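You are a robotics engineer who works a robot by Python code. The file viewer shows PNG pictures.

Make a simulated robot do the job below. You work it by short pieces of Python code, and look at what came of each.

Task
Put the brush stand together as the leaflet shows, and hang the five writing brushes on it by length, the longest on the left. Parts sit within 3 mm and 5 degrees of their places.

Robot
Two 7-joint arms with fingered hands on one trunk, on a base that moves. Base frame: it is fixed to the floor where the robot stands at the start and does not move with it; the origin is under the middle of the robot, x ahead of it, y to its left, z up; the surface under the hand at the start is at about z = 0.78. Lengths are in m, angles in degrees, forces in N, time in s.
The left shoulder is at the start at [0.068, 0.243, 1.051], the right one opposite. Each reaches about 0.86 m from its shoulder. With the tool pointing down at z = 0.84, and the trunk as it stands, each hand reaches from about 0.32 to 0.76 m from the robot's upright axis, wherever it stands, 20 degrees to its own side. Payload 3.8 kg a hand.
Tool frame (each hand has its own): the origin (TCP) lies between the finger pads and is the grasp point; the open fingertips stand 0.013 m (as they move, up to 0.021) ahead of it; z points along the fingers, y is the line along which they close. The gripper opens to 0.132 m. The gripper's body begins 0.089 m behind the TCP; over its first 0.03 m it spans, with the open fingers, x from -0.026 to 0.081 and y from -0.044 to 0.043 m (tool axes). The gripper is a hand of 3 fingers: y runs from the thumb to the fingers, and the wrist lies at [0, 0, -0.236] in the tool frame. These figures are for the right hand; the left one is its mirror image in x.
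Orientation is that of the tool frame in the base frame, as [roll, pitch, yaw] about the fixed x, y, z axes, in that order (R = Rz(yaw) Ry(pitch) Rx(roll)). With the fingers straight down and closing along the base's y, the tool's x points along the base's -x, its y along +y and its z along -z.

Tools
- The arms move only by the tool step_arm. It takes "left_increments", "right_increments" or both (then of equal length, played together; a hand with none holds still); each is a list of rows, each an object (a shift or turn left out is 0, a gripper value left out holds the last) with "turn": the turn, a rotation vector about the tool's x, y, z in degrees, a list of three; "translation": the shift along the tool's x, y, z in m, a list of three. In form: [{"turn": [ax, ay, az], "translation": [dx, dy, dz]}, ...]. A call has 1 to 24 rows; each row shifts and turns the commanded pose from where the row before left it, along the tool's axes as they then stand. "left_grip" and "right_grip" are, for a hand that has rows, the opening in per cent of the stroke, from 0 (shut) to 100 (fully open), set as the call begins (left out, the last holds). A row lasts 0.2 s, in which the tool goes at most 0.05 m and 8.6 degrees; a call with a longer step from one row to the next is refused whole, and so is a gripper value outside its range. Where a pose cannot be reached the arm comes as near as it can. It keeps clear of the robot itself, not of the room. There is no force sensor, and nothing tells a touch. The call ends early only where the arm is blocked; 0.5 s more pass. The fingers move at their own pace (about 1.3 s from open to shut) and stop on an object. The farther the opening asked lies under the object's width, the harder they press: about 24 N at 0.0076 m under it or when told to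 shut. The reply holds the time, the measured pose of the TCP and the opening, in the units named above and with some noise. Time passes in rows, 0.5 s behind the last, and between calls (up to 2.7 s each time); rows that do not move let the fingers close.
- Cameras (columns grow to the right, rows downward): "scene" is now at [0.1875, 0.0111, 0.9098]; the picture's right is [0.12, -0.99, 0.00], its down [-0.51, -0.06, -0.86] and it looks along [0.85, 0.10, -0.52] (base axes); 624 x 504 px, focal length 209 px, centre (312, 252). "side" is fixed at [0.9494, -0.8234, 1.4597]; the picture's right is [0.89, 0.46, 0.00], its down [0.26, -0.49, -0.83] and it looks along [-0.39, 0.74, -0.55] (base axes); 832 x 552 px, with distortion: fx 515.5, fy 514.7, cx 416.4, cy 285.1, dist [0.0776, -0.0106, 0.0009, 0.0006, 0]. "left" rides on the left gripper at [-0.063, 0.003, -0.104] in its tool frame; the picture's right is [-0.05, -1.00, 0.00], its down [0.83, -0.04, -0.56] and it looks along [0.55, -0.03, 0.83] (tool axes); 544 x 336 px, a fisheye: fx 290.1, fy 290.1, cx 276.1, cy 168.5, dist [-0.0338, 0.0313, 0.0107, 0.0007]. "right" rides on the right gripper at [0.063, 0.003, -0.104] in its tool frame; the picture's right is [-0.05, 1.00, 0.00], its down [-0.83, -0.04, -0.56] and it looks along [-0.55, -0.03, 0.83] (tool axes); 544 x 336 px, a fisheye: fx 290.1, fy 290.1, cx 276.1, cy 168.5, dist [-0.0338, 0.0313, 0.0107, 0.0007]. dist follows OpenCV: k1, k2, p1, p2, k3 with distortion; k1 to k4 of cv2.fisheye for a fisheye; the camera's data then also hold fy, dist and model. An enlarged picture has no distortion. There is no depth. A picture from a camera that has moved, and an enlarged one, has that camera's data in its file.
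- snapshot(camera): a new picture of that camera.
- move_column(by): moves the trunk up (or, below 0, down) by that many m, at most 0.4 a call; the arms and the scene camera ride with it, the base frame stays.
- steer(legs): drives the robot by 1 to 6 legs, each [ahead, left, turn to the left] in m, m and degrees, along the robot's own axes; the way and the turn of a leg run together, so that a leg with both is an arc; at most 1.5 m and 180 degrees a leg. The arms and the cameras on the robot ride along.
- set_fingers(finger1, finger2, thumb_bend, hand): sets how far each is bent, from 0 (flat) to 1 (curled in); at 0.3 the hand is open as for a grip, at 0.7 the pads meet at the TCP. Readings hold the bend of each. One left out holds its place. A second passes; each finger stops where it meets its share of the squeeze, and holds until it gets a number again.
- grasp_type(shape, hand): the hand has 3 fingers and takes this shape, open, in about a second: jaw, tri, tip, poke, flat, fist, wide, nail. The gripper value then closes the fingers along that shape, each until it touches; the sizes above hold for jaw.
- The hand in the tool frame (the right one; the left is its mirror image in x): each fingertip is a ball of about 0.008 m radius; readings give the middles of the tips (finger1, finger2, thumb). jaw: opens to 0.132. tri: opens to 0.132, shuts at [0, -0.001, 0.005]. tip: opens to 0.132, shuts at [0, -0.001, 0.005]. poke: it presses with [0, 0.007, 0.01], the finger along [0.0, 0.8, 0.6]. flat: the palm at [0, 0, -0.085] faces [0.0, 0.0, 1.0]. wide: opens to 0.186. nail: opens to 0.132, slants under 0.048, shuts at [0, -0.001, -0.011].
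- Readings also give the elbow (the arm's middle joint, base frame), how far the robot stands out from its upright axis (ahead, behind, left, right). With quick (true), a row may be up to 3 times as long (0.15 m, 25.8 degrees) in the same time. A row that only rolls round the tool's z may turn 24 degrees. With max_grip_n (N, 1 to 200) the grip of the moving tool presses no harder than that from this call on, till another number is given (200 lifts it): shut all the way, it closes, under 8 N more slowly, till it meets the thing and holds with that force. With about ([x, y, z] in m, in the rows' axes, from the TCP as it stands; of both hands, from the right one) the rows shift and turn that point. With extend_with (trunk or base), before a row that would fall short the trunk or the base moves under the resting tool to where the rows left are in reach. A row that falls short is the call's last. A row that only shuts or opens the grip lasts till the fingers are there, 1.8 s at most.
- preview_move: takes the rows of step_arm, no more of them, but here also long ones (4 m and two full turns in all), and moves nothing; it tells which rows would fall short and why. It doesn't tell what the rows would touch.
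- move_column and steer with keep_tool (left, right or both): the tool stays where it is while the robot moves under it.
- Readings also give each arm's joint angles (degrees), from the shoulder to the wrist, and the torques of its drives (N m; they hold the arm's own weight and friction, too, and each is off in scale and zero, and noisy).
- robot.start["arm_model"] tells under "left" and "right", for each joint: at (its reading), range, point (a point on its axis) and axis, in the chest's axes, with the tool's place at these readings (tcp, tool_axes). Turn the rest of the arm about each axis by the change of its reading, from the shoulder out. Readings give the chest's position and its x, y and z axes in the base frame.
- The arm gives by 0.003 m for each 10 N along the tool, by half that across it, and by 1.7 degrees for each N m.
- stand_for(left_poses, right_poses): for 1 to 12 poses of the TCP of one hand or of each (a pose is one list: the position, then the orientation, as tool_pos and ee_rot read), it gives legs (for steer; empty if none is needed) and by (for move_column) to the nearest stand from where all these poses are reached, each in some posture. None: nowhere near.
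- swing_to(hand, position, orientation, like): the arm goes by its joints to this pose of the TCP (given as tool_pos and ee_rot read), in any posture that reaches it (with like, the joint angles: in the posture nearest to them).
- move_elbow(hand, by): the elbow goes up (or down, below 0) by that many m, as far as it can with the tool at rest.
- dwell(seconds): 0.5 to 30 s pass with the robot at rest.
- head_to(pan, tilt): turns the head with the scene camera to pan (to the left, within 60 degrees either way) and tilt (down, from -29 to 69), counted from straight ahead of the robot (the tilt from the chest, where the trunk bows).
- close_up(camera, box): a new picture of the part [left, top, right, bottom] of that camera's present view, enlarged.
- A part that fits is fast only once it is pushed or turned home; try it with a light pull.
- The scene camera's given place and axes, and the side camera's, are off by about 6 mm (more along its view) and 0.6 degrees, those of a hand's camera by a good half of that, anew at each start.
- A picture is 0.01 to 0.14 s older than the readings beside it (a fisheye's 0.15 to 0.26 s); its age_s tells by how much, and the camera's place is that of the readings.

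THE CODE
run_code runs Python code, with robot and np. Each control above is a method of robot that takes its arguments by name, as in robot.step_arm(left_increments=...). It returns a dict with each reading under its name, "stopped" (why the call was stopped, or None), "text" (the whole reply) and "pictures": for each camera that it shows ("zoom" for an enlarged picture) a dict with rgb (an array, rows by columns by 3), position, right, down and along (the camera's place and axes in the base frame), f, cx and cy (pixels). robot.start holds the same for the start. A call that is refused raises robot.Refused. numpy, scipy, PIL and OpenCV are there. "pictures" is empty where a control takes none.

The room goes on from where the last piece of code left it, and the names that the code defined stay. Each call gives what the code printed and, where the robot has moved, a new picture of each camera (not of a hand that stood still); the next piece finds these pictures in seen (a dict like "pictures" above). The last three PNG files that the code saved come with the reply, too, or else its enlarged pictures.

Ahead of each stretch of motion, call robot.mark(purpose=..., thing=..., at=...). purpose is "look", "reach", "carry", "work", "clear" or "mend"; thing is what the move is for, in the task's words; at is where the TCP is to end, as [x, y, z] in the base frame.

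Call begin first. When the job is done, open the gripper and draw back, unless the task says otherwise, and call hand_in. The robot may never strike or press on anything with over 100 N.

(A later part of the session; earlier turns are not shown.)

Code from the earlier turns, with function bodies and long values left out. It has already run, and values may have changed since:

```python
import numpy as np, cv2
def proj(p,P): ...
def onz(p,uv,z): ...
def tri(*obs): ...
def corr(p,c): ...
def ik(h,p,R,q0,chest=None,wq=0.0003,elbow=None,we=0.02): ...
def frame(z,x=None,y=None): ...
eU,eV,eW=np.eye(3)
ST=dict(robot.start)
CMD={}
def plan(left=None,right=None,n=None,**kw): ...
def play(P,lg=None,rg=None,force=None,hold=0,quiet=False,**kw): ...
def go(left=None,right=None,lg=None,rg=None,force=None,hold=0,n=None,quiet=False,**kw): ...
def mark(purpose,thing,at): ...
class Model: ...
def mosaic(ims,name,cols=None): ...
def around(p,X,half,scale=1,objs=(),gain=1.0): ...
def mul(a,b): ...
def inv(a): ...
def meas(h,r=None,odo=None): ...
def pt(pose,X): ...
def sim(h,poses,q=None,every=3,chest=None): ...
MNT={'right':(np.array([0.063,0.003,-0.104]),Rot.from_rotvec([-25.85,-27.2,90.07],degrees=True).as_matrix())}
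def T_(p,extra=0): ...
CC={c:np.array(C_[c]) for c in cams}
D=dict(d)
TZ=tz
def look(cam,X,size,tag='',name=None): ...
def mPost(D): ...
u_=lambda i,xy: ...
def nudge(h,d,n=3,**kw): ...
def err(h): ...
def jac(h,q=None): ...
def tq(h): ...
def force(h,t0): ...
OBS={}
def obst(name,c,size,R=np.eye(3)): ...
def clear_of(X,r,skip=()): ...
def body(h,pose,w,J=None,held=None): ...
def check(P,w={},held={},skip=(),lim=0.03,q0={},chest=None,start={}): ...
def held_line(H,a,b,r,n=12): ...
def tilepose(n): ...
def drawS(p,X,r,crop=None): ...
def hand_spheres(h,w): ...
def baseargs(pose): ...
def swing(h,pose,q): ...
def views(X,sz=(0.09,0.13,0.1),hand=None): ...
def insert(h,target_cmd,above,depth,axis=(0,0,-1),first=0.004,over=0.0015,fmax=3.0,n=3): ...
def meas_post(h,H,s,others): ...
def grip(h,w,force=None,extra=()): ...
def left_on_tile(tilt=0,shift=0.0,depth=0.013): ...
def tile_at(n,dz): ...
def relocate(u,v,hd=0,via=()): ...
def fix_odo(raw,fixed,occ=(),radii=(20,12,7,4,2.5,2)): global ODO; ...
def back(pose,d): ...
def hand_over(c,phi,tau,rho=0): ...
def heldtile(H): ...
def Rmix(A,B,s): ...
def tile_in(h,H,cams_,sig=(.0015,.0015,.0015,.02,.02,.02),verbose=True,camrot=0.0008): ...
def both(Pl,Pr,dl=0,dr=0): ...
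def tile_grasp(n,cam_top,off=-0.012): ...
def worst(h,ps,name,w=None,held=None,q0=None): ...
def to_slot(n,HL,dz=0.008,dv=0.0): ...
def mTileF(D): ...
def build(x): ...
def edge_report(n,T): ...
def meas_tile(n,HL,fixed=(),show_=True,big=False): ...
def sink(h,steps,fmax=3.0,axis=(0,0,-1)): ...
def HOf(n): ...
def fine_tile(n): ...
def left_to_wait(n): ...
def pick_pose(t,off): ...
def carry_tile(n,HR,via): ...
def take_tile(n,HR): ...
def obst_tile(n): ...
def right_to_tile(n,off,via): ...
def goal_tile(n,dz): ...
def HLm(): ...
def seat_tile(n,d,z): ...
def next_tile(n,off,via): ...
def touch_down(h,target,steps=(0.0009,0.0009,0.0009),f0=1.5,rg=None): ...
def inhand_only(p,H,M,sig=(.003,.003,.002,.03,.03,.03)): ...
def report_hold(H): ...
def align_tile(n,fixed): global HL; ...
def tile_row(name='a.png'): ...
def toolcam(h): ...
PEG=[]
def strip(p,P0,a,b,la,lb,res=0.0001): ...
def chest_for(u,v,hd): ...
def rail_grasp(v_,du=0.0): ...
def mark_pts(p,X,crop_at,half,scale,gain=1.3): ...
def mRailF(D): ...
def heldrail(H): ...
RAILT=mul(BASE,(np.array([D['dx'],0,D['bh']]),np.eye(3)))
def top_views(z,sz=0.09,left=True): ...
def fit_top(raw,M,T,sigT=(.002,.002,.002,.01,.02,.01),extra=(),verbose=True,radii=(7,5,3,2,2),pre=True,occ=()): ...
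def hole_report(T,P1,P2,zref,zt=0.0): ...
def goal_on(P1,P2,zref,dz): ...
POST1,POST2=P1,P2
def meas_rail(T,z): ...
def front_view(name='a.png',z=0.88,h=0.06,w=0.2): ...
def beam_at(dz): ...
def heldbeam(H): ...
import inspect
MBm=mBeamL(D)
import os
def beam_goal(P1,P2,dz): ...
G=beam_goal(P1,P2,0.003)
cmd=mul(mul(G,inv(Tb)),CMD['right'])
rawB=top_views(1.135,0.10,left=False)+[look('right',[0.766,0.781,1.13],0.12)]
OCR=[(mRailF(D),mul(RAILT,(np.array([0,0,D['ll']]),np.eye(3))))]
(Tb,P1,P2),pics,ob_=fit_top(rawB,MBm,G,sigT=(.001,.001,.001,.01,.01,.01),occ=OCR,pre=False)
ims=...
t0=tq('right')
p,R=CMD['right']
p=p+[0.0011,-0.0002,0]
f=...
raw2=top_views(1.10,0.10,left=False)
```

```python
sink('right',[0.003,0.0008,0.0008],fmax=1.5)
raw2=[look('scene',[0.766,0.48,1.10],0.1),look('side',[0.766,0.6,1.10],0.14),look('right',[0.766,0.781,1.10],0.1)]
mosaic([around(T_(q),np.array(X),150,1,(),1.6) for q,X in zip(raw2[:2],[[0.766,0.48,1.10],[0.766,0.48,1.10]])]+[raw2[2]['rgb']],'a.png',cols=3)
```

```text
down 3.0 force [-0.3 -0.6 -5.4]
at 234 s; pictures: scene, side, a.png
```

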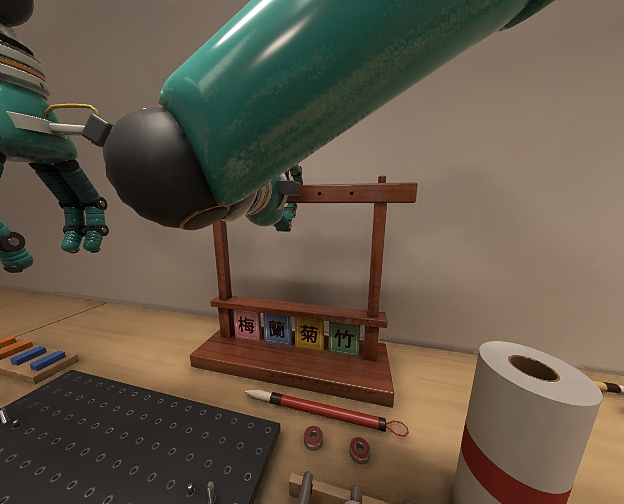

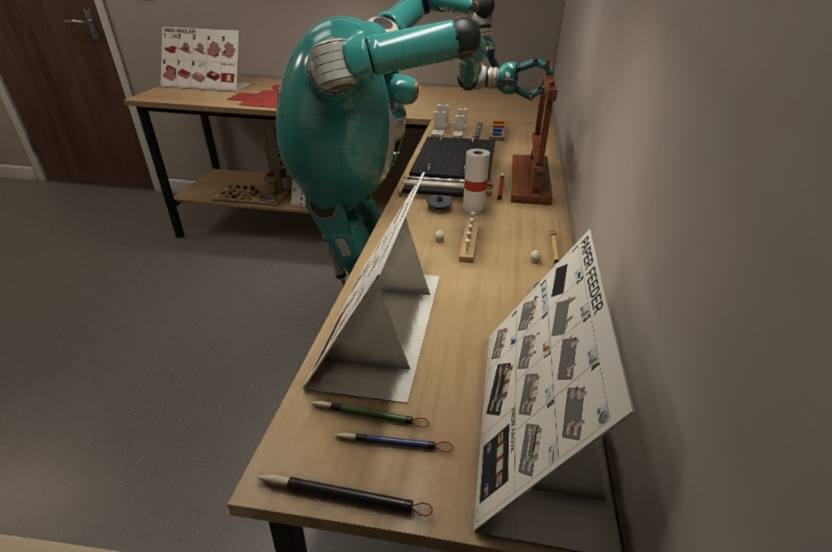

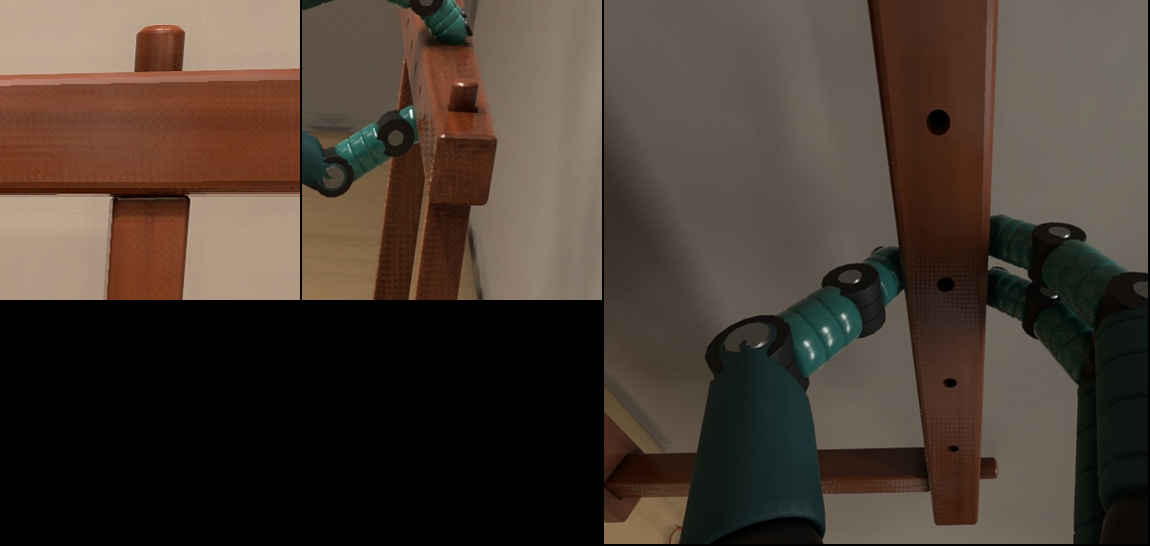

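```python
BEAMT=mul(meas('right'),mul(inv(mul(mul(G,inv(G)),cmd)),G)) if False else beam_goal(P1,P2,-0.042)
sa=look('side',[0.503,0.161,0.797],0.06); sb=look('side',[0.757,0.093,0.797],0.06); sp=look('side',[0.5855,0.16,0.81],0.1)
mosaic([around(T_(sa),np.array([0.503,0.161,0.797]),90,3,(),1.4),around(T_(sb),np.array([0.757,0.093,0.797]),90,3,(),1.4),around(T_(sp),np.array([0.5855,0.16,0.81]),180,2,(),1.4)],'a.png',cols=3)
print(PEG); print([f for f in os.listdir('.') if f.endswith('png')][:80])
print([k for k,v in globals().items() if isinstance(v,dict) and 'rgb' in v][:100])
```

```text
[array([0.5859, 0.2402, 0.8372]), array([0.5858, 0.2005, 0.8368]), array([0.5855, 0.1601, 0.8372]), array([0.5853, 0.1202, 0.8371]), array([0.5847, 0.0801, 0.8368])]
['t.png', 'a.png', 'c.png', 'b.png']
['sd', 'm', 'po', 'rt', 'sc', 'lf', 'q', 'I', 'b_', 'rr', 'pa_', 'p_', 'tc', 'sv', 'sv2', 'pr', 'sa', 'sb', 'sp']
at 234 s; pictures: a.png
```

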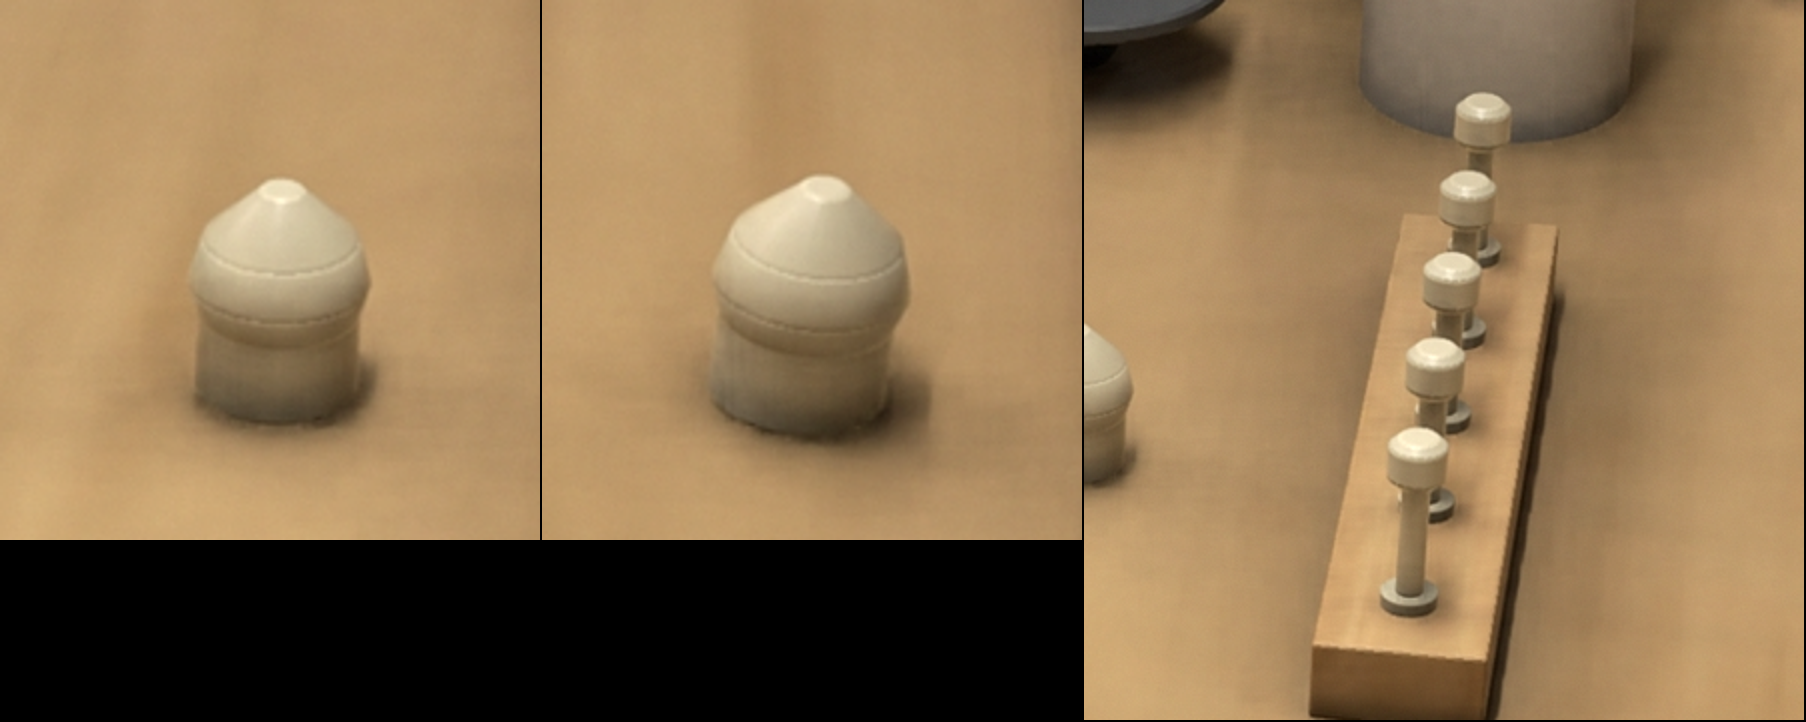

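```python
def tdir(tilt,az): 
    t,a=np.radians([tilt,az]); return np.array([np.sin(t)*np.cos(a),np.sin(t)*np.sin(a),-np.cos(t)])
q0=np.array(ST['right_joint angles'])
r_=ik('right',np.array([0.766,0.48,1.135]),frame(tdir(30,45),y=np.cross(eW,tdir(30,45))),q0); print(r_)
for st in [None,(0.19,0.62,20),(0.19,0.72,0)]:
  ch=None if st is None else chest_for(*st)[0]
  for v in (0.48,0.781):
    for tilt in (0,10,20,30,40):
        row=[]
        for az in (-30,0,30,60,90):
            z=tdir(max(tilt,0.01),az); y=np.cross(eW,z); y/=np.linalg.norm(y)
            r_=ik('right',np.array([0.766,v,1.135]),frame(z,y=y),np.array([130,30,-80,70,60,-100,0.]),ch)
            row.append((round(r_[1]*1000),round(r_[2])))
        print(st,v,tilt,row)
```

```text
(array([ 98.8674,  41.8389, -54.8984,  83.3137,  85.0607, -81.1498, -72.6367]), np.float64(3.721149508501218e-05), np.float64(0.010856724332497207), array([[0.2234, 0.2533, 1.1926],
       [0.5303, 0.1603, 1.237 ],
       [0.6823, 0.3965, 1.3396]]))
None 0.48 0 [(0, 0), (0, 0), (0, 0), (0, 0), (0, 0)]
None 0.48 10 [(0, 0), (0, 0), (0, 0), (0, 0), (0, 0)]
None 0.48 20 [(0, 0), (0, 0), (0, 0), (0, 0), (0, 0)]
None 0.48 30 [(0, 0), (0, 0), (0, 0), (0, 0), (0, 0)]
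None 0.48 40 [(0, 0), (0, 0), (0, 0), (0, 0), (0, 0)]
None 0.781 0 [(94, 14), (94, 14), (94, 14), (94, 14), (94, 14)]
None 0.781 10 [(88, 13), (76, 11), (70, 10), (70, 10), (77, 12)]
None 0.781 20 [(81, 12), (59, 9), (46, 7), (46, 7), (60, 9)]
None 0.781 30 [(76, 11), (43, 6), (22, 3), (23, 3), (45, 7)]
None 0.781 40 [(71, 11), (27, 4), (0, 0), (0, 0), (30, 4)]
(0.19, 0.62, 20) 0.48 0 [(0, 0), (0, 0), (0, 0), (0, 0), (0, 0)]
(0.19, 0.62, 20) 0.48 10 [(0, 0), (0, 0), (0, 0), (0, 0), (0, 0)]
(0.19, 0.62, 20) 0.48 20 [(0, 0), (0, 0), (0, 0), (0, 0), (0, 0)]
(0.19, 0.62, 20) 0.48 30 [(0, 0), (0, 0), (0, 0), (0, 0), (0, 0)]
(0.19, 0.62, 20) 0.48 40 [(0, 0), (0, 0), (0, 0), (0, 0), (0, 0)]
(0.19, 0.62, 20) 0.781 0 [(0, 0), (0, 0), (0, 0), (0, 0), (0, 0)]
(0.19, 0.62, 20) 0.781 10 [(0, 0), (0, 0), (0, 0), (0, 0), (0, 0)]
(0.19, 0.62, 20) 0.781 20 [(0, 0), (0, 0), (0, 0), (0, 0), (0, 0)]
(0.19, 0.62, 20) 0.781 30 [(0, 0), (0, 0), (0, 0), (0, 0), (0, 0)]
(0.19, 0.62, 20) 0.781 40 [(0, 0), (0, 0), (0, 0), (0, 0), (0, 0)]
(0.19, 0.72, 0) 0.48 0 [(0, 0), (0, 0), (0, 0), (0, 0), (0, 0)]
(0.19, 0.72, 0) 0.48 10 [(0, 0), (0, 0), (0, 0), (0, 0), (0, 0)]
(0.19, 0.72, 0) 0.48 20 [(0, 0), (0, 0), (0, 0), (0, 0), (0, 0)]
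(0.19, 0.72, 0) 0.48 30 [(0, 0), (0, 0), (0, 0), (0, 0), (0, 0)]
(0.19, 0.72, 0) 0.48 40 [(0, 0), (0, 0), (0, 0), (0, 0), (0, 0)]
(0.19, 0.72, 0) 0.781 0 [(9, 1), (9, 1), (9, 1), (9, 1), (9, 1)]
(0.19, 0.72, 0) 0.781 10 [(0, 0), (0, 0), (0, 0), (0, 0), (0, 0)]
(0.19, 0.72, 0) 0.781 20 [(0, 0), (0, 0), (0, 0), (0, 0), (0, 0)]
(0.19, 0.72, 0) 0.781 30 [(0, 0), (0, 0), (0, 0), (0, 0), (0, 0)]
(0.19, 0.72, 0) 0.781 40 [(0, 0), (0, 0), (0, 0), (0, 0), (0, 0)]
at 234 s; pictures: none, as the robot has not moved
```

```python
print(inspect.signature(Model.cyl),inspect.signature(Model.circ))
def sideplane(p,X):
    d=np.array(X)-p['position']; d[2]=0; d/=np.linalg.norm(d); return np.cross(d,eW)
def grid(im,la,lb,res,step=0.005):
    im=im.copy()
    for a in np.arange(np.ceil(la[0]/step)*step,la[1],step):
        x=int(round((a-la[0])/res)); 
        if x<im.shape[1]: im[::6,x]=(0,255,255) if abs(a)>1e-9 else (255,0,0)
    for b in np.arange(np.ceil(lb[0]/step)*step,lb[1],step):
        y=int(round((lb[1]-b)/res)); 
        if y<im.shape[0]: im[y,::6]=(0,255,255) if abs(b)>1e-9 else (255,0,0)
    return im
ims=[]
for q,X in ((sa,[0.503,0.161,TZ]),(sb,[0.757,0.093,TZ])):
    q=T_(q); X=np.array(X); d=X-q['position']; print('elev',np.degrees(np.arcsin(d[2]/np.linalg.norm(d))), q['position'])
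    la,lb=(-0.02,0.02),(-0.015,0.045)
    ims.append(grid(strip(q,X,sideplane(q,X),eW,la,lb,0.00008),la,lb,0.00008))
q=T_(sp); X=np.array([0.5847,0.0801,TZ]); la,lb=(-0.02,0.02),(0.005,0.065)
ims.append(grid(strip(q,X,sideplane(q,X),eW,la,lb,0.00008),la,lb,0.00008))
mosaic(ims,'a.png',cols=3)
```

```text
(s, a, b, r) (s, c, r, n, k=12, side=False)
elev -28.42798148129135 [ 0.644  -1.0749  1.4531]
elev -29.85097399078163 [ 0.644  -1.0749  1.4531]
at 234 s; pictures: a.png
```

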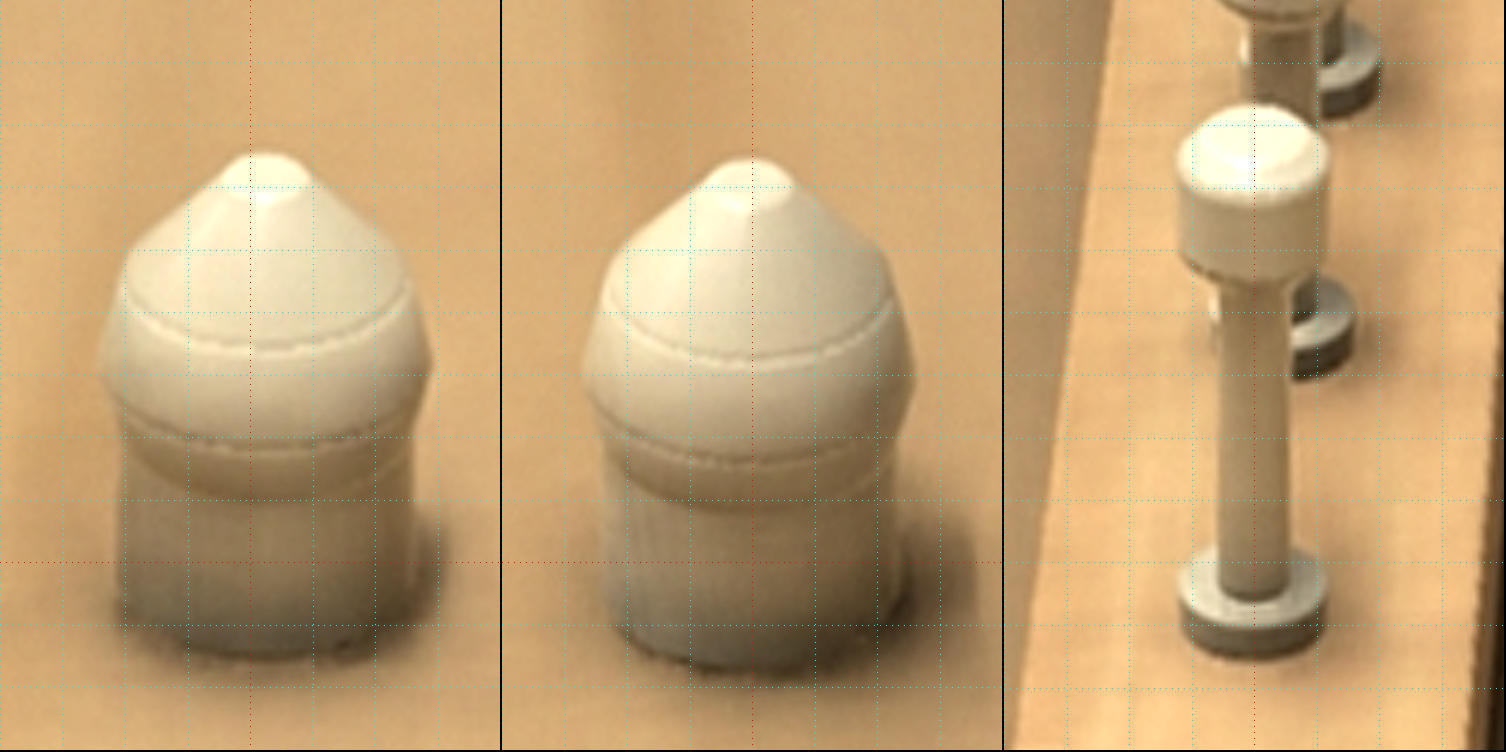

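```python
obst('beam',[0.766,0.631,1.1045],[0.0242,0.398,0.0297])
FP=[(0.0118,0),(0.0118,0.013),(0.0133,0.0174),(0.0115,0.0246),(0.0035,0.032)]
FA=np.array([0.5042,0.1584,TZ]); FB=np.array([0.7568,0.0892,TZ])
Rd=frame(-eW,-eU)
p,R=CMD['right']
hov=FB+[0,0,0.0155+0.05]
wps=[(p+[-0.035,0,0],R,0.5),(np.array([0.68,0.55,1.11]),Rmix(R,Rd,0.25)),(np.array([0.69,0.33,1.06]),Rmix(R,Rd,0.75)),(np.array([0.745,0.12,0.92]),Rd),(hov,Rd,0.6)]
P=plan(right=wps)
check(P,{'right':0.05})
q=sim('right',P['right'],every=3)
```

```text
right 22 rows; ik err 0.0 q end [  94.   58. -113.   59.  119.  -61.  -80.] J5 18.0 119.0 J6 -99.0 -36.0 J7 -80.0 121.0 {'finB': (21, 21), 'beam': (8, 0)}
r [0.752 0.629 1.104] [ 115.    8. -102.   89.   18.  -96.  121.] 0.0 0.0 elb [0.52 0.37 1.25]
r [0.701 0.583 1.107] [ 120.   23. -101.  115.   25.  -92.  114.] 0.0 0.0 elb [0.53 0.29 1.3 ]
r [0.682 0.509 1.101] [ 125.   46. -103.  129.   35.  -67.   94.] 0.0 0.0 elb [0.49 0.18 1.36]
r [0.686 0.421 1.081] [ 133.   63. -116.  126.   63.  -38.   51.] 0.0 0.0 elb [0.44 0.1  1.38]
r [0.695 0.324 1.05 ] [ 127.   71. -114.  112.  105.  -46.  -13.] 0.0 0.0 elb [0.42 0.05 1.36]
r [0.721 0.212 0.981] [ 115.   70. -114.   93.  115.  -58.  -48.] 0.0 0.0 elb [0.44 0.04 1.31]
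r [0.747 0.116 0.907] [ 103.   63. -114.   69.  118.  -65.  -73.] 0.0 0.0 elb [0.48 0.06 1.26]
r [0.757 0.089 0.845] [  94.   58. -113.   59.  119.  -61.  -80.] 0.0 0.0 elb [0.49 0.07 1.21]
at 234 s; pictures: none, as the robot has not moved
```

```python
mark('clear','beam',wps[0][0])
grip('right',0.05)
mark('reach','finial',FB+[0,0,0.0155])
play(P,rg=0.05,hold=1)
rf=look('right',FB+[0,0,0.015],0.07); sc=look('scene',[0.766,0.63,1.0],0.5)
mosaic([rf['rgb'],sc['rgb']],'a.png')
```

```text
right p [0.7627 0.629  1.1028] err mm [-0.8  0.1 -0.8] deg [ 0.21 -0.21 -0.14] w 0.0491 q [ 115    8 -102   87   18  -94  121] elb [0.52 0.37 1.25]
right p [0.756  0.0905 0.8441] err mm [-0.8  1.3 -1.2] deg [ 0.   -0.2   0.14] w 0.0501 q [  96   57 -118   59  123  -59  -82] elb [0.49 0.07 1.22]
at 240 s; pictures: scene, right, side, a.png
```

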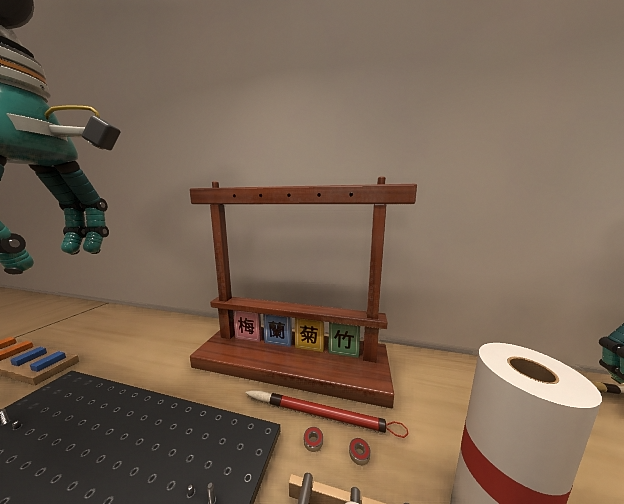

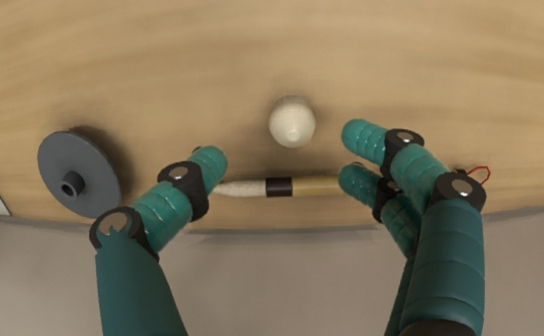

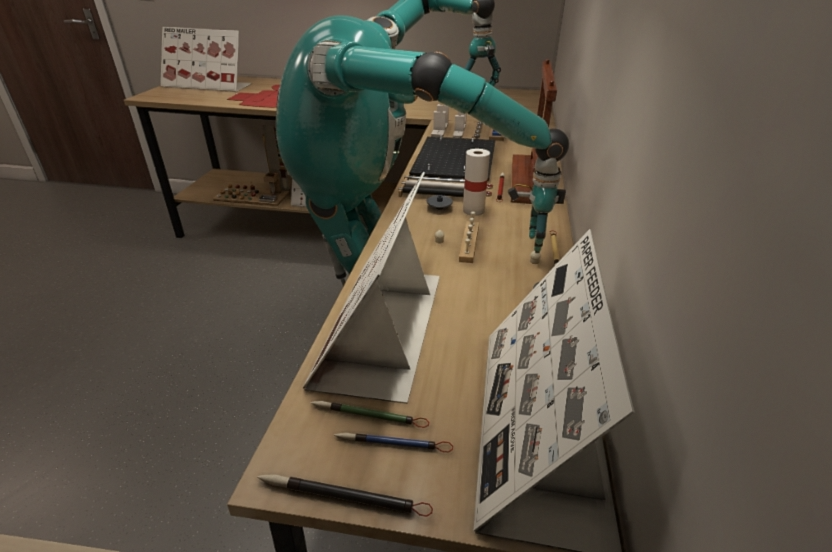

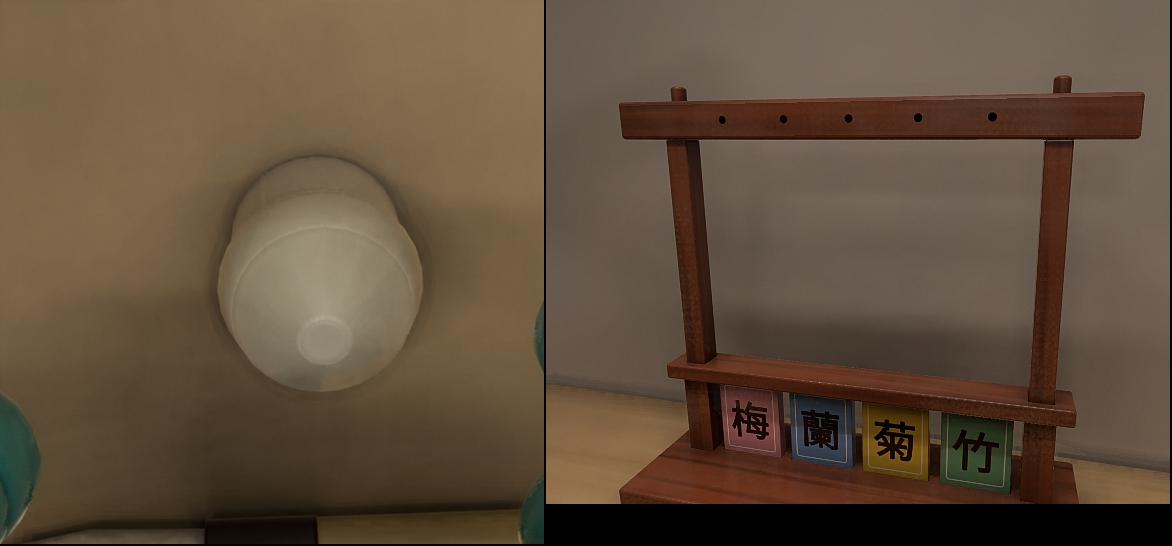

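```python
def lathe_draw(p,T,prof,im=None,col=(0,255,255),gain=1.3,n=48,scale=1):
    im=np.clip(p['rgb']*gain,0,255).astype(np.uint8) if im is None else im
    a=np.linspace(0,2*np.pi,n,endpoint=False)
    for r,z in prof:
        uv=proj(p,np.array([pt(T,[r*np.cos(t),r*np.sin(t),z]) for t in a]))
        for x,y in np.round(uv).astype(int):
            if 0<=x<im.shape[1] and 0<=y<im.shape[0]: im[y,x]=col
    return im
q=T_(rf)
print(onz(q,[324,341],TZ+0.032),onz(q,[316,156],TZ)+[0.0118,0,0], tri((q,[324,341]),(T_(sb),proj(T_(sb),np.array([0.7566,0.093,TZ+0.0302])))))
X=onz(q,[324,341],TZ+0.032); X[2]=TZ
mosaic([lathe_draw(q,(X,np.eye(3)),FP)],'a.png')
```

```text
[0.7568 0.0957 0.8118] [0.7566 0.0962 0.7798] (array([0.7575, 0.0957, 0.8089]), [0.8, 0.8])
at 240 s; pictures: a.png
```

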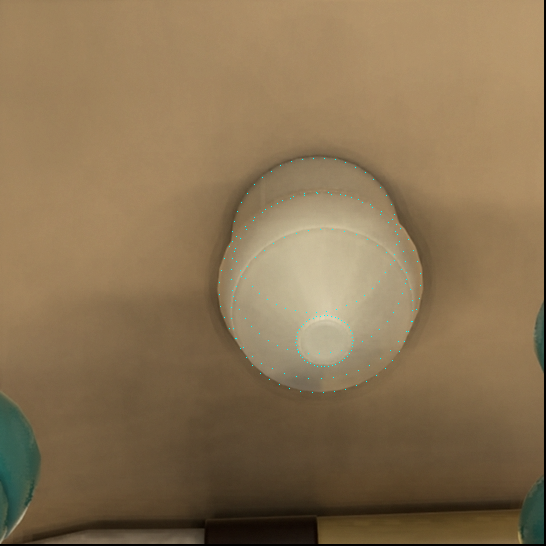

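```python
e_=meas('right')[0]-CMD['right'][0]
FB=np.array([0.7568-e_[0]*0.5,0.0958-e_[1]*0.7,TZ])
gF=FB+[0,-0.0015,0.0162]
t0=tq('right')
go(right=[(gF+[0,0,0.02],Rd,0.5),(gF,Rd,0.25)],rg=0.04,quiet=True); print(force('right',t0))
grip('right',0.0,force=12,extra=[0,0,0]); print(force('right',t0), ST['right_fingertips'])
rf=look('right',FB+[0,0,0.015],0.07); s2=look('side',FB+[0,0,0.015],0.07)
mosaic([rf['rgb'],around(T_(s2),FB+[0,0,0.015],130,2,(),1.4)],'a.png')
```

```text
[-0.2 -0.5  1.1]
right p [0.7582 0.0934 0.7954] err mm [ 1.  -0.  -0.6] deg [ 0.   -0.2   0.14] w 0.0162 q [  89   53 -116   53  123  -57  -83] elb [0.5  0.08 1.18]
[-0.7 -0.3  1.5] [[0.0127, 0.0169, 0.005], [-0.012, 0.017, 0.005], [-0.0005, -0.0158, 0.0042]]
at 243 s; pictures: scene, right, side, a.png
```

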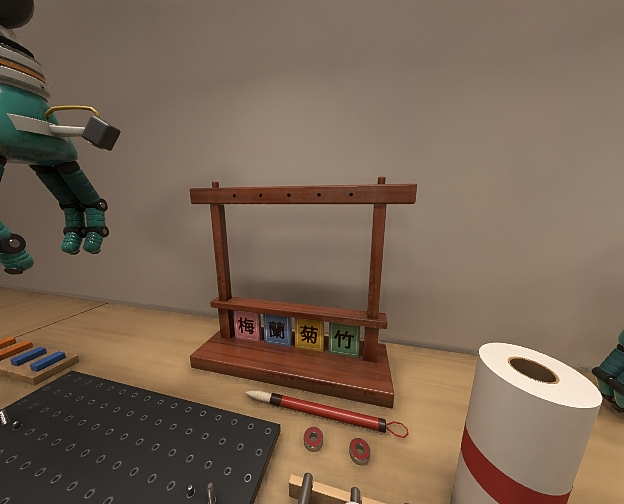

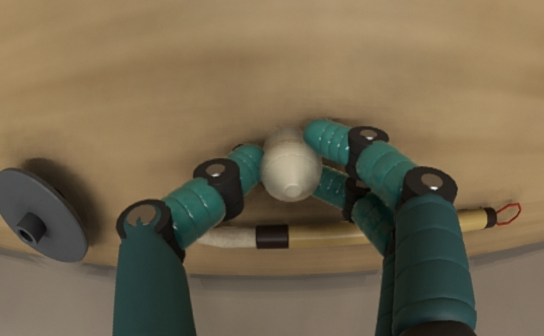

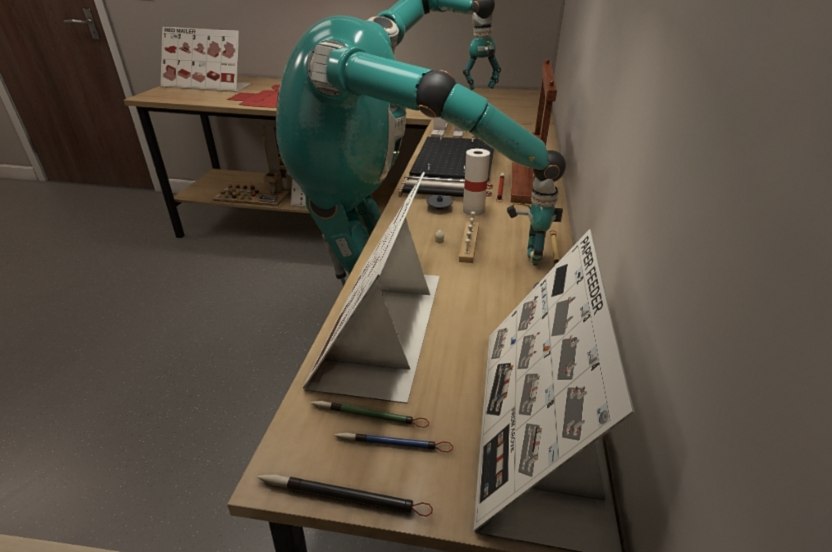

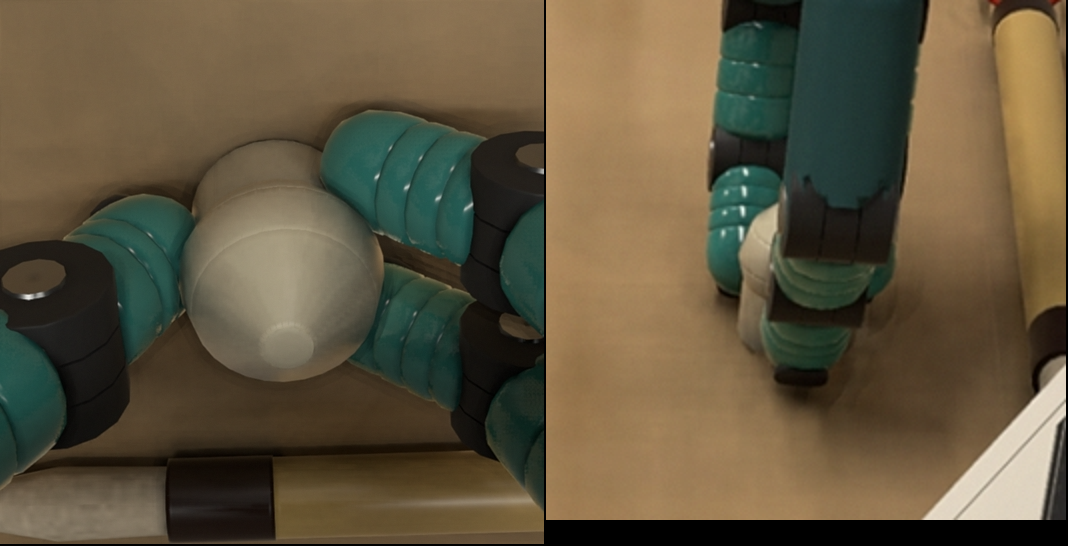

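```python
from scipy.optimize import least_squares
from scipy.spatial.transform import Rotation as Rot_
from scipy.ndimage import map_coordinates, gaussian_filter
def p6(x,T): return (T[0]+np.array(x[:3]), Rot_.from_rotvec(x[3:6]).as_matrix()@T[1])
def lathe_in(prof,X,eps=0.00012):
    r=np.hypot(X[...,0],X[...,1]); z=X[...,2]; ins=np.zeros(r.shape,bool)
    for (r0,z0),(r1,z1) in zip(prof[:-1],prof[1:]):
        if z1>z0: ins|=(z>=z0-1e-9)&(z<=z1+1e-9)&(r<r0+(r1-r0)*(z-z0)/(z1-z0)-eps)
    return ins&(z>prof[0][1]+eps)&(z<prof[-1][1]-eps)
def lathe_pts(p,T,prof,step=0.0012,crease=True):
    c=T[1].T@(p['position']-T[0]); X=[];Tg=[]
    for r,z in prof:
        if r<=0: continue
        a=np.linspace(0,2*np.pi,max(10,int(2*np.pi*r/step)),endpoint=False)
        X+=list(np.c_[r*np.cos(a),r*np.sin(a),z+0*a]); Tg+=list(np.c_[-np.sin(a),np.cos(a),0*a])
    rho=np.hypot(c[0],c[1]); ph=np.arctan2(c[1],c[0])
    for (r0,z0),(r1,z1) in zip(prof[:-1],prof[1:]):
        if z1<=z0: continue
        k=(r1-r0)/(z1-z0); cs=(r0+k*(c[2]-z0))/rho
        if abs(cs)>=1: continue
        for s in (-1,1):
            a=ph+s*np.arccos(cs); A=np.array([r0*np.cos(a),r0*np.sin(a),z0]); B=np.array([r1*np.cos(a),r1*np.sin(a),z1]); L=np.linalg.norm(B-A); n=max(1,int(L/step))
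            for t in (np.arange(n)+.5)/n: X.append(A+t*(B-A)); Tg.append((B-A)/L)
    X=np.array(X);Tg=np.array(Tg); d=c-X; d/=np.linalg.norm(d,axis=1)[:,None]
    vis=~lathe_in(prof,X[:,None]+d[:,None]*np.arange(0.0003,0.07,0.0004)[None,:,None]).any(1)
    return X[vis],Tg[vis]
def gradim(p):
    if '_g' not in p:
        I=np.sqrt(p['rgb'].astype(np.float32)+4)*16; p['_g']=np.stack([gaussian_filter(I[...,k],0.9) for k in range(3)],-1)
    return p['_g']
def teal(p,uv):
    c=np.stack([map_coordinates(p['rgb'][...,k].astype(np.float32),[uv[:,1],uv[:,0]],order=0,mode='nearest') for k in range(3)],-1); return c[:,1]>c[:,0]*1.15
def edge_obs(p,T,prof,rad,sel=None,thr=2.0):
    X,Tg=lathe_pts(p,T,prof)
    if sel is not None: m=sel(X); X,Tg=X[m],Tg[m]
    W=T[0]+X@T[1].T; uv=proj(p,W); t=proj(p,W+Tg@T[1].T*1e-4)-uv; t/=np.linalg.norm(t,axis=1)[:,None]+1e-12; n=np.c_[-t[:,1],t[:,0]]
    s=np.arange(-rad-1,rad+1.01,0.25); G=gradim(p); S=uv[:,None]+s[None,:,None]*n[:,None]
    v=0
    for o in (-1.2,0,1.2):
        S2=S+o*t[:,None]; v=v+np.stack([map_coordinates(G[...,k],[S2[...,1],S2[...,0]],order=1,mode='nearest') for k in range(3)],-1)/3
    g=np.linalg.norm(v[:,4:]-v[:,:-4],axis=-1); s=s[2:-2]; gw=g*np.exp(-0.5*(s/(rad*1.2))**2); i=gw.argmax(1); gm=g[np.arange(len(i)),i]
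    H_,W_=G.shape[:2]; ok=(gm>thr)&(i>0)&(i<len(s)-1)&(uv[:,0]>3)&(uv[:,0]<W_-4)&(uv[:,1]>3)&(uv[:,1]<H_-4)&~teal(p,uv+3*n)&~teal(p,uv-3*n)
    return X[ok],n[ok],(uv+s[i][:,None]*n)[ok],np.minimum(gm[ok]/6,1)
def lathe_fit(pics,T,prof,sig=(.002,.002,.002,.05,.05,.05),radii=(10,6,4,2.5,2),sel=None,verbose=True):
    x=np.zeros(6); sig=np.array(sig)
    for rad in radii:
        ob=[edge_obs(p,p6(x,T),prof,rad,sel) for p in pics]
        def res(x,pri=True):
            Tx=p6(x,T); r=[np.sqrt(w)*((proj(p,Tx[0]+X@Tx[1].T)-tg)*n).sum(1)/0.7 if len(X) else np.zeros(0) for p,(X,n,tg,w) in zip(pics,ob)]
            if not pri: return r
            r=np.concatenate(r); c=max(rad/3,1.0); return np.r_[np.sign(r)*c*np.sqrt(np.log1p((r/c)**2))*0.6,x/sig]
        o=least_squares(res,x,x_scale=sig); x=o.x
    if verbose: print([(len(r),round(float(np.median(np.abs(r))*0.7),2) if len(r) else None) for r in res(x,False)],'sd',(np.sqrt(np.diag(np.linalg.inv(o.jac.T@o.jac)))[:5]*[1e3,1e3,1e3,57,57]).round(2))
    return p6(x,T)
def lathe_show(p,objs,X=None,half=120,scale=2,gain=1.4):
    c=proj(p,objs[0][0][0] if X is None else np.array(X)); x0,y0=int(c[0]-half),int(c[1]-half)
    M_=np.array([[scale,0,-x0*scale+(scale-1)/2],[0,scale,-y0*scale+(scale-1)/2]],float)
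    im=np.clip(cv2.warpAffine(p['rgb'],M_,(2*half*scale,2*half*scale),flags=cv2.INTER_CUBIC)*float(gain),0,255).astype(np.uint8)
    for k,(T,prof) in enumerate(objs):
        Xo,_=lathe_pts(p,T,prof); uv=proj(p,T[0]+Xo@T[1].T)@M_[:,:2].T+M_[:,2]
        for x,y in np.round(uv).astype(int):
            if 0<=x<im.shape[1]-1 and 0<=y<im.shape[0]-1: im[y:y+2,x:x+2]=[(0,255,255),(255,0,255),(255,255,0)][k%3]
    return im
def toolcam(p): return corr(dict(p,position=MNT[p['cam']][0],right=MNT[p['cam']][1][:,0],down=MNT[p['cam']][1][:,1],along=MNT[p['cam']][1][:,2]),CC[p['cam']])
HF0=(np.array([0,0.0015,0.0162]),np.diag([1.,-1,-1]))
qt=toolcam(rf); HF=lathe_fit([qt],HF0,FP,sig=(.002,.002,.0006,.05,.05,.001)); print(HF[0],HF[1][:,2])
mosaic([lathe_show(qt,[(HF,FP)],pt(HF,[0,0,0.016]),150,2)],'a.png')
```

```text
[(129, 0.33)] sd [0.12 0.08 0.17 0.19 0.16]
[0.0009 0.0027 0.0155] [ 0.0211  0.0273 -0.9994]
at 243 s; pictures: a.png
```

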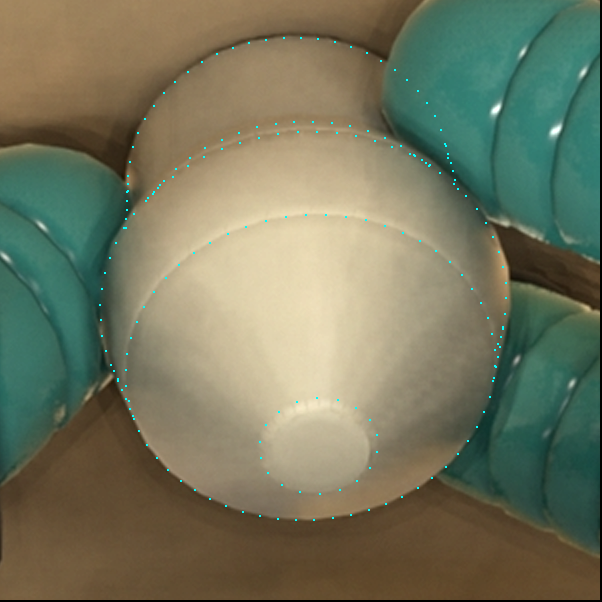

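```python
def upright_tool(Pt,H,Rtool):
    """tool pose that puts the lathe part H (origin, z axis) at Pt with its z along ax, nearest to Rtool"""
    return align_tool(Pt,eW,H,Rtool)
def align_tool(Pt,ax,H,Rtool):
    a=Rtool@H[1][:,2]; w=np.cross(a,ax); s=np.linalg.norm(w); R=(Rot_.from_rotvec(w/s*np.arctan2(s,a@ax)).as_matrix() if s>1e-9 else np.eye(3))@Rtool
    return (np.array(Pt)-R@H[0],R)
PIN1=pt(POST1,[0,0,D['pl']]); PIN2=pt(POST2,[0,0,D['pl']]); print(PIN1,PIN2)
OBS.pop('finB',None)
tf=upright_tool(PIN1+[0,0,0.010],HF,Rd)
p,R=CMD['right']
wps=[(p+[0,0,0.025],R,0.5),(np.array([0.745,0.14,0.95]),R),(np.array([0.735,0.33,1.14]),tf[1]),(tf[0]+[-0.005,-0.03,0.012],tf[1]),(tf[0],tf[1],0.4)]
P=plan(right=wps); check(P,{'right':0.017}); q=sim('right',P['right'],every=4)
```

```text
[0.7659 0.4811 1.1313] [0.7662 0.7829 1.1314]
right 16 rows; ik err 0.0 q end [ 126.   14. -107.   20.  134. -101.  -60.] J5 120.0 134.0 J6 -101.0 -57.0 J7 -82.0 -54.0 {'table': (12, 0), 'post1': (11, 15), 'beam': (22, 15)}
r [0.757 0.093 0.807] [  91.   54. -116.   56.  122.  -57.  -82.] 0.0 0.0 elb [0.5  0.08 1.19]
r [0.745 0.151 0.956] [ 111.   62. -117.   74.  120.  -68.  -69.] 0.0 0.0 elb [0.47 0.07 1.29]
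r [0.738 0.271 1.081] [ 124.   55. -113.   73.  127.  -80.  -58.] 0.0 0.0 elb [0.48 0.13 1.35]
r [0.755 0.418 1.161] [ 129.   31. -108.   46.  134.  -94.  -55.] 0.0 0.0 elb [0.5  0.26 1.36]
r [0.767 0.478 1.157] [ 126.   14. -107.   20.  134. -101.  -60.] 0.0 0.0 elb [0.51 0.35 1.32]
at 243 s; pictures: none, as the robot has not moved
```

```python
mark('carry','finial',tf[0]-[0,0,0.022])
play(P,hold=2)
def fin_views(PIN): return [look('scene',PIN+[0,0,0.01],0.07),look('side',PIN+[0,0,0.01],0.07),look('right',PIN+[0,0,0.012],0.07)]
rw=fin_views(PIN1)
PINP=[(0.0057,-0.012),(0.0057,-0.0016),(0.0041,0)]
def fin_measure(rw,PIN,H,show_=True):
    Tf=mul(meas('right'),H); ims=[]; rays=[]
    for p in rw:
        q=T_(p); A=lathe_fit([q],Tf,FP,sig=(.002,.002,.002,.004,.004,.001),radii=(14,8,5,3,2)); B=lathe_fit([q],(PIN,np.eye(3)),PINP,sig=(.002,.002,.002,.002,.002,.001),radii=(14,8,5,3,2),sel=lambda X:X[:,2]>-0.0115)
        d=A[0]-B[0]; r=PIN-q['position']; r/=np.linalg.norm(r); print(p['cam'],'finial-pin',(d*1000).round(2),'ray',r.round(2)); rays.append((d,r))
        ims.append(lathe_show(q,[(A,FP),(B,PINP)],PIN+[0,0,0.012],200 if p['cam']=='right' else 100,1 if p['cam']=='right' else 2))
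    mosaic(ims,'a.png',cols=3); return rays
def combine(rays,w=None):
    w=w or [1]*len(rays); A=sum(k*(np.eye(3)-np.outer(r,r)) for k,(d,r) in zip(w,rays)); b=sum(k*(np.eye(3)-np.outer(r,r))@d for k,(d,r) in zip(w,rays)); x=np.linalg.solve(A,b)
    print('offset mm',(x*1000).round(2),'resid',[round(1000*np.linalg.norm((np.eye(3)-np.outer(r,r))@(d-x)),2) for d,r in rays]); return x
rays=fin_measure(rw,PIN1,HF); dx=combine(rays)
```

```text
right p [0.7659 0.4791 1.1555] err mm [-1.2  1.1 -1.1] deg [-0.16 -0.01  0.13] w 0.0155 q [ 125   13 -104   17  131 -103  -61] elb [0.51 0.35 1.31]
[(149, 0.48)] sd [0.91 0.11 0.19 0.17 0.18]
[(44, 0.44)] sd [1.84 0.16 0.27 0.11 0.11]
scene finial-pin [ 4.74  0.37 10.4 ] ray [ 0.99 -0.07  0.14]
[(73, 0.69)] sd [0.21 1.94 0.41 0.23 0.21]
[(57, 0.44)] sd [0.2  1.95 0.42 0.11 0.11]
side finial-pin [0.77 1.02 9.8 ] ray [ 0.08  0.98 -0.2 ]
[(119, 0.29)] sd [0.1  0.06 0.15 0.14 0.13]
[(23, 0.33)] sd [0.56 0.08 1.15 0.11 0.11]
right finial-pin [0.77 1.52 9.65] ray [ 0.46  0.03 -0.89]
offset mm [0.71 1.09 9.82] resid [np.float64(0.42), np.float64(0.07), np.float64(0.42)]
at 247 s; pictures: scene, right, side, a.png
```

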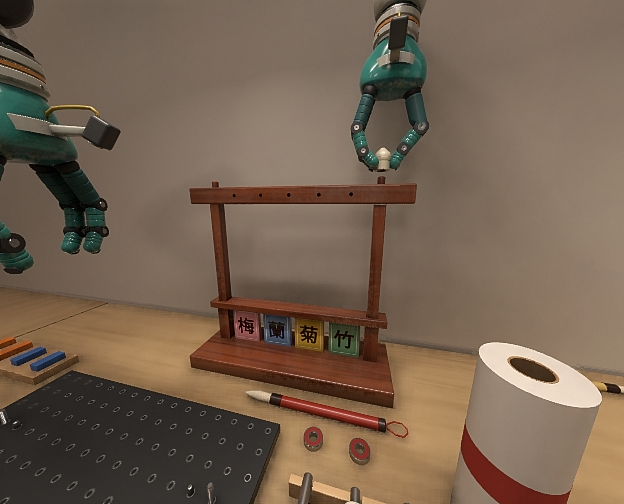

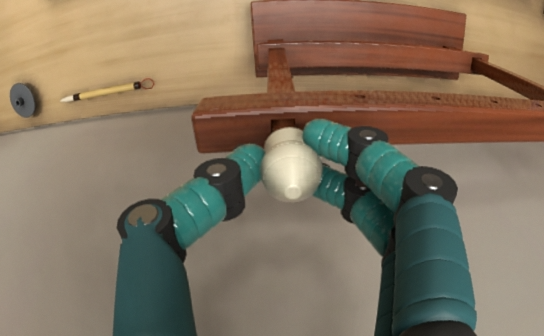

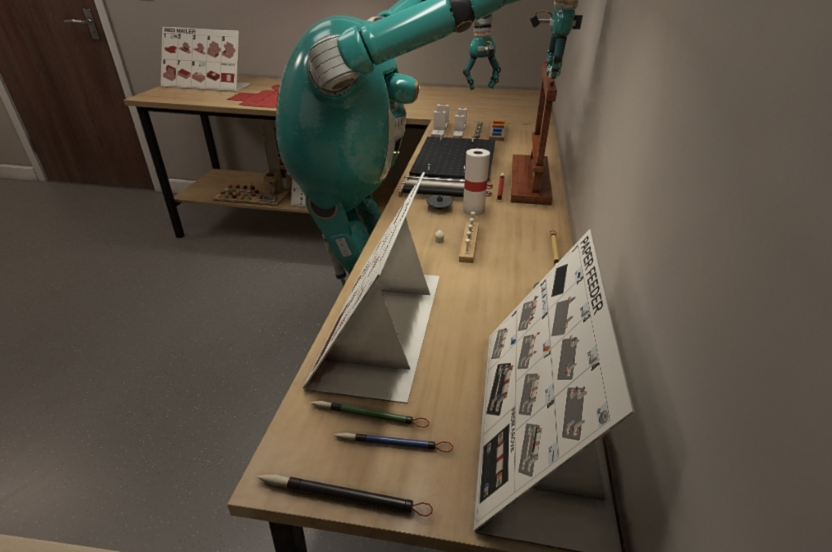

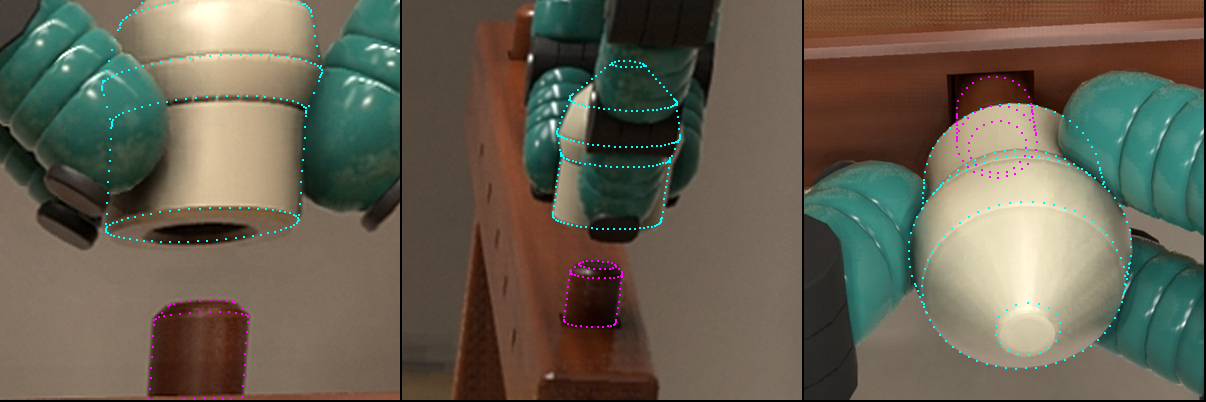

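```python
def fin_insert(dx):
    t0=tq('right'); p,R=CMD['right']; p=p-dx
    go(right=[(p+[0,0,0.002],R,0.15),(p+[0,0,-0.0055],R,0.1)],blend=0.1,quiet=True); f=force('right',t0); print('in',f)
    if f[2]<-2.5: return
    go(right=[(p+[0,0,-0.0118],R,0.1)],quiet=True); f=force('right',t0); print('home?',f)
    for k in range(3):
        if f[2]<-2: break
        nudge('right',[0,0,-0.0007],1,quiet=True); f=force('right',t0); print(k,f)
fin_insert(np.array([0.0007,0.0009,0.0098]))
rw=fin_views(PIN1-[0,0,0.012]); mosaic([around(T_(p),PIN1,130,2,(),1.5) for p in rw[:2]],'a.png')
```

```text
in [-0.3  0.1  0. ]
home? [ 0.2  0.  -0.6]
0 [-0.2  0.  -1. ]
1 [ 0.1  0.2 -1.7]
2 [ 0.1  0.2 -3.8]
at 251 s; pictures: scene, right, side, a.png
```

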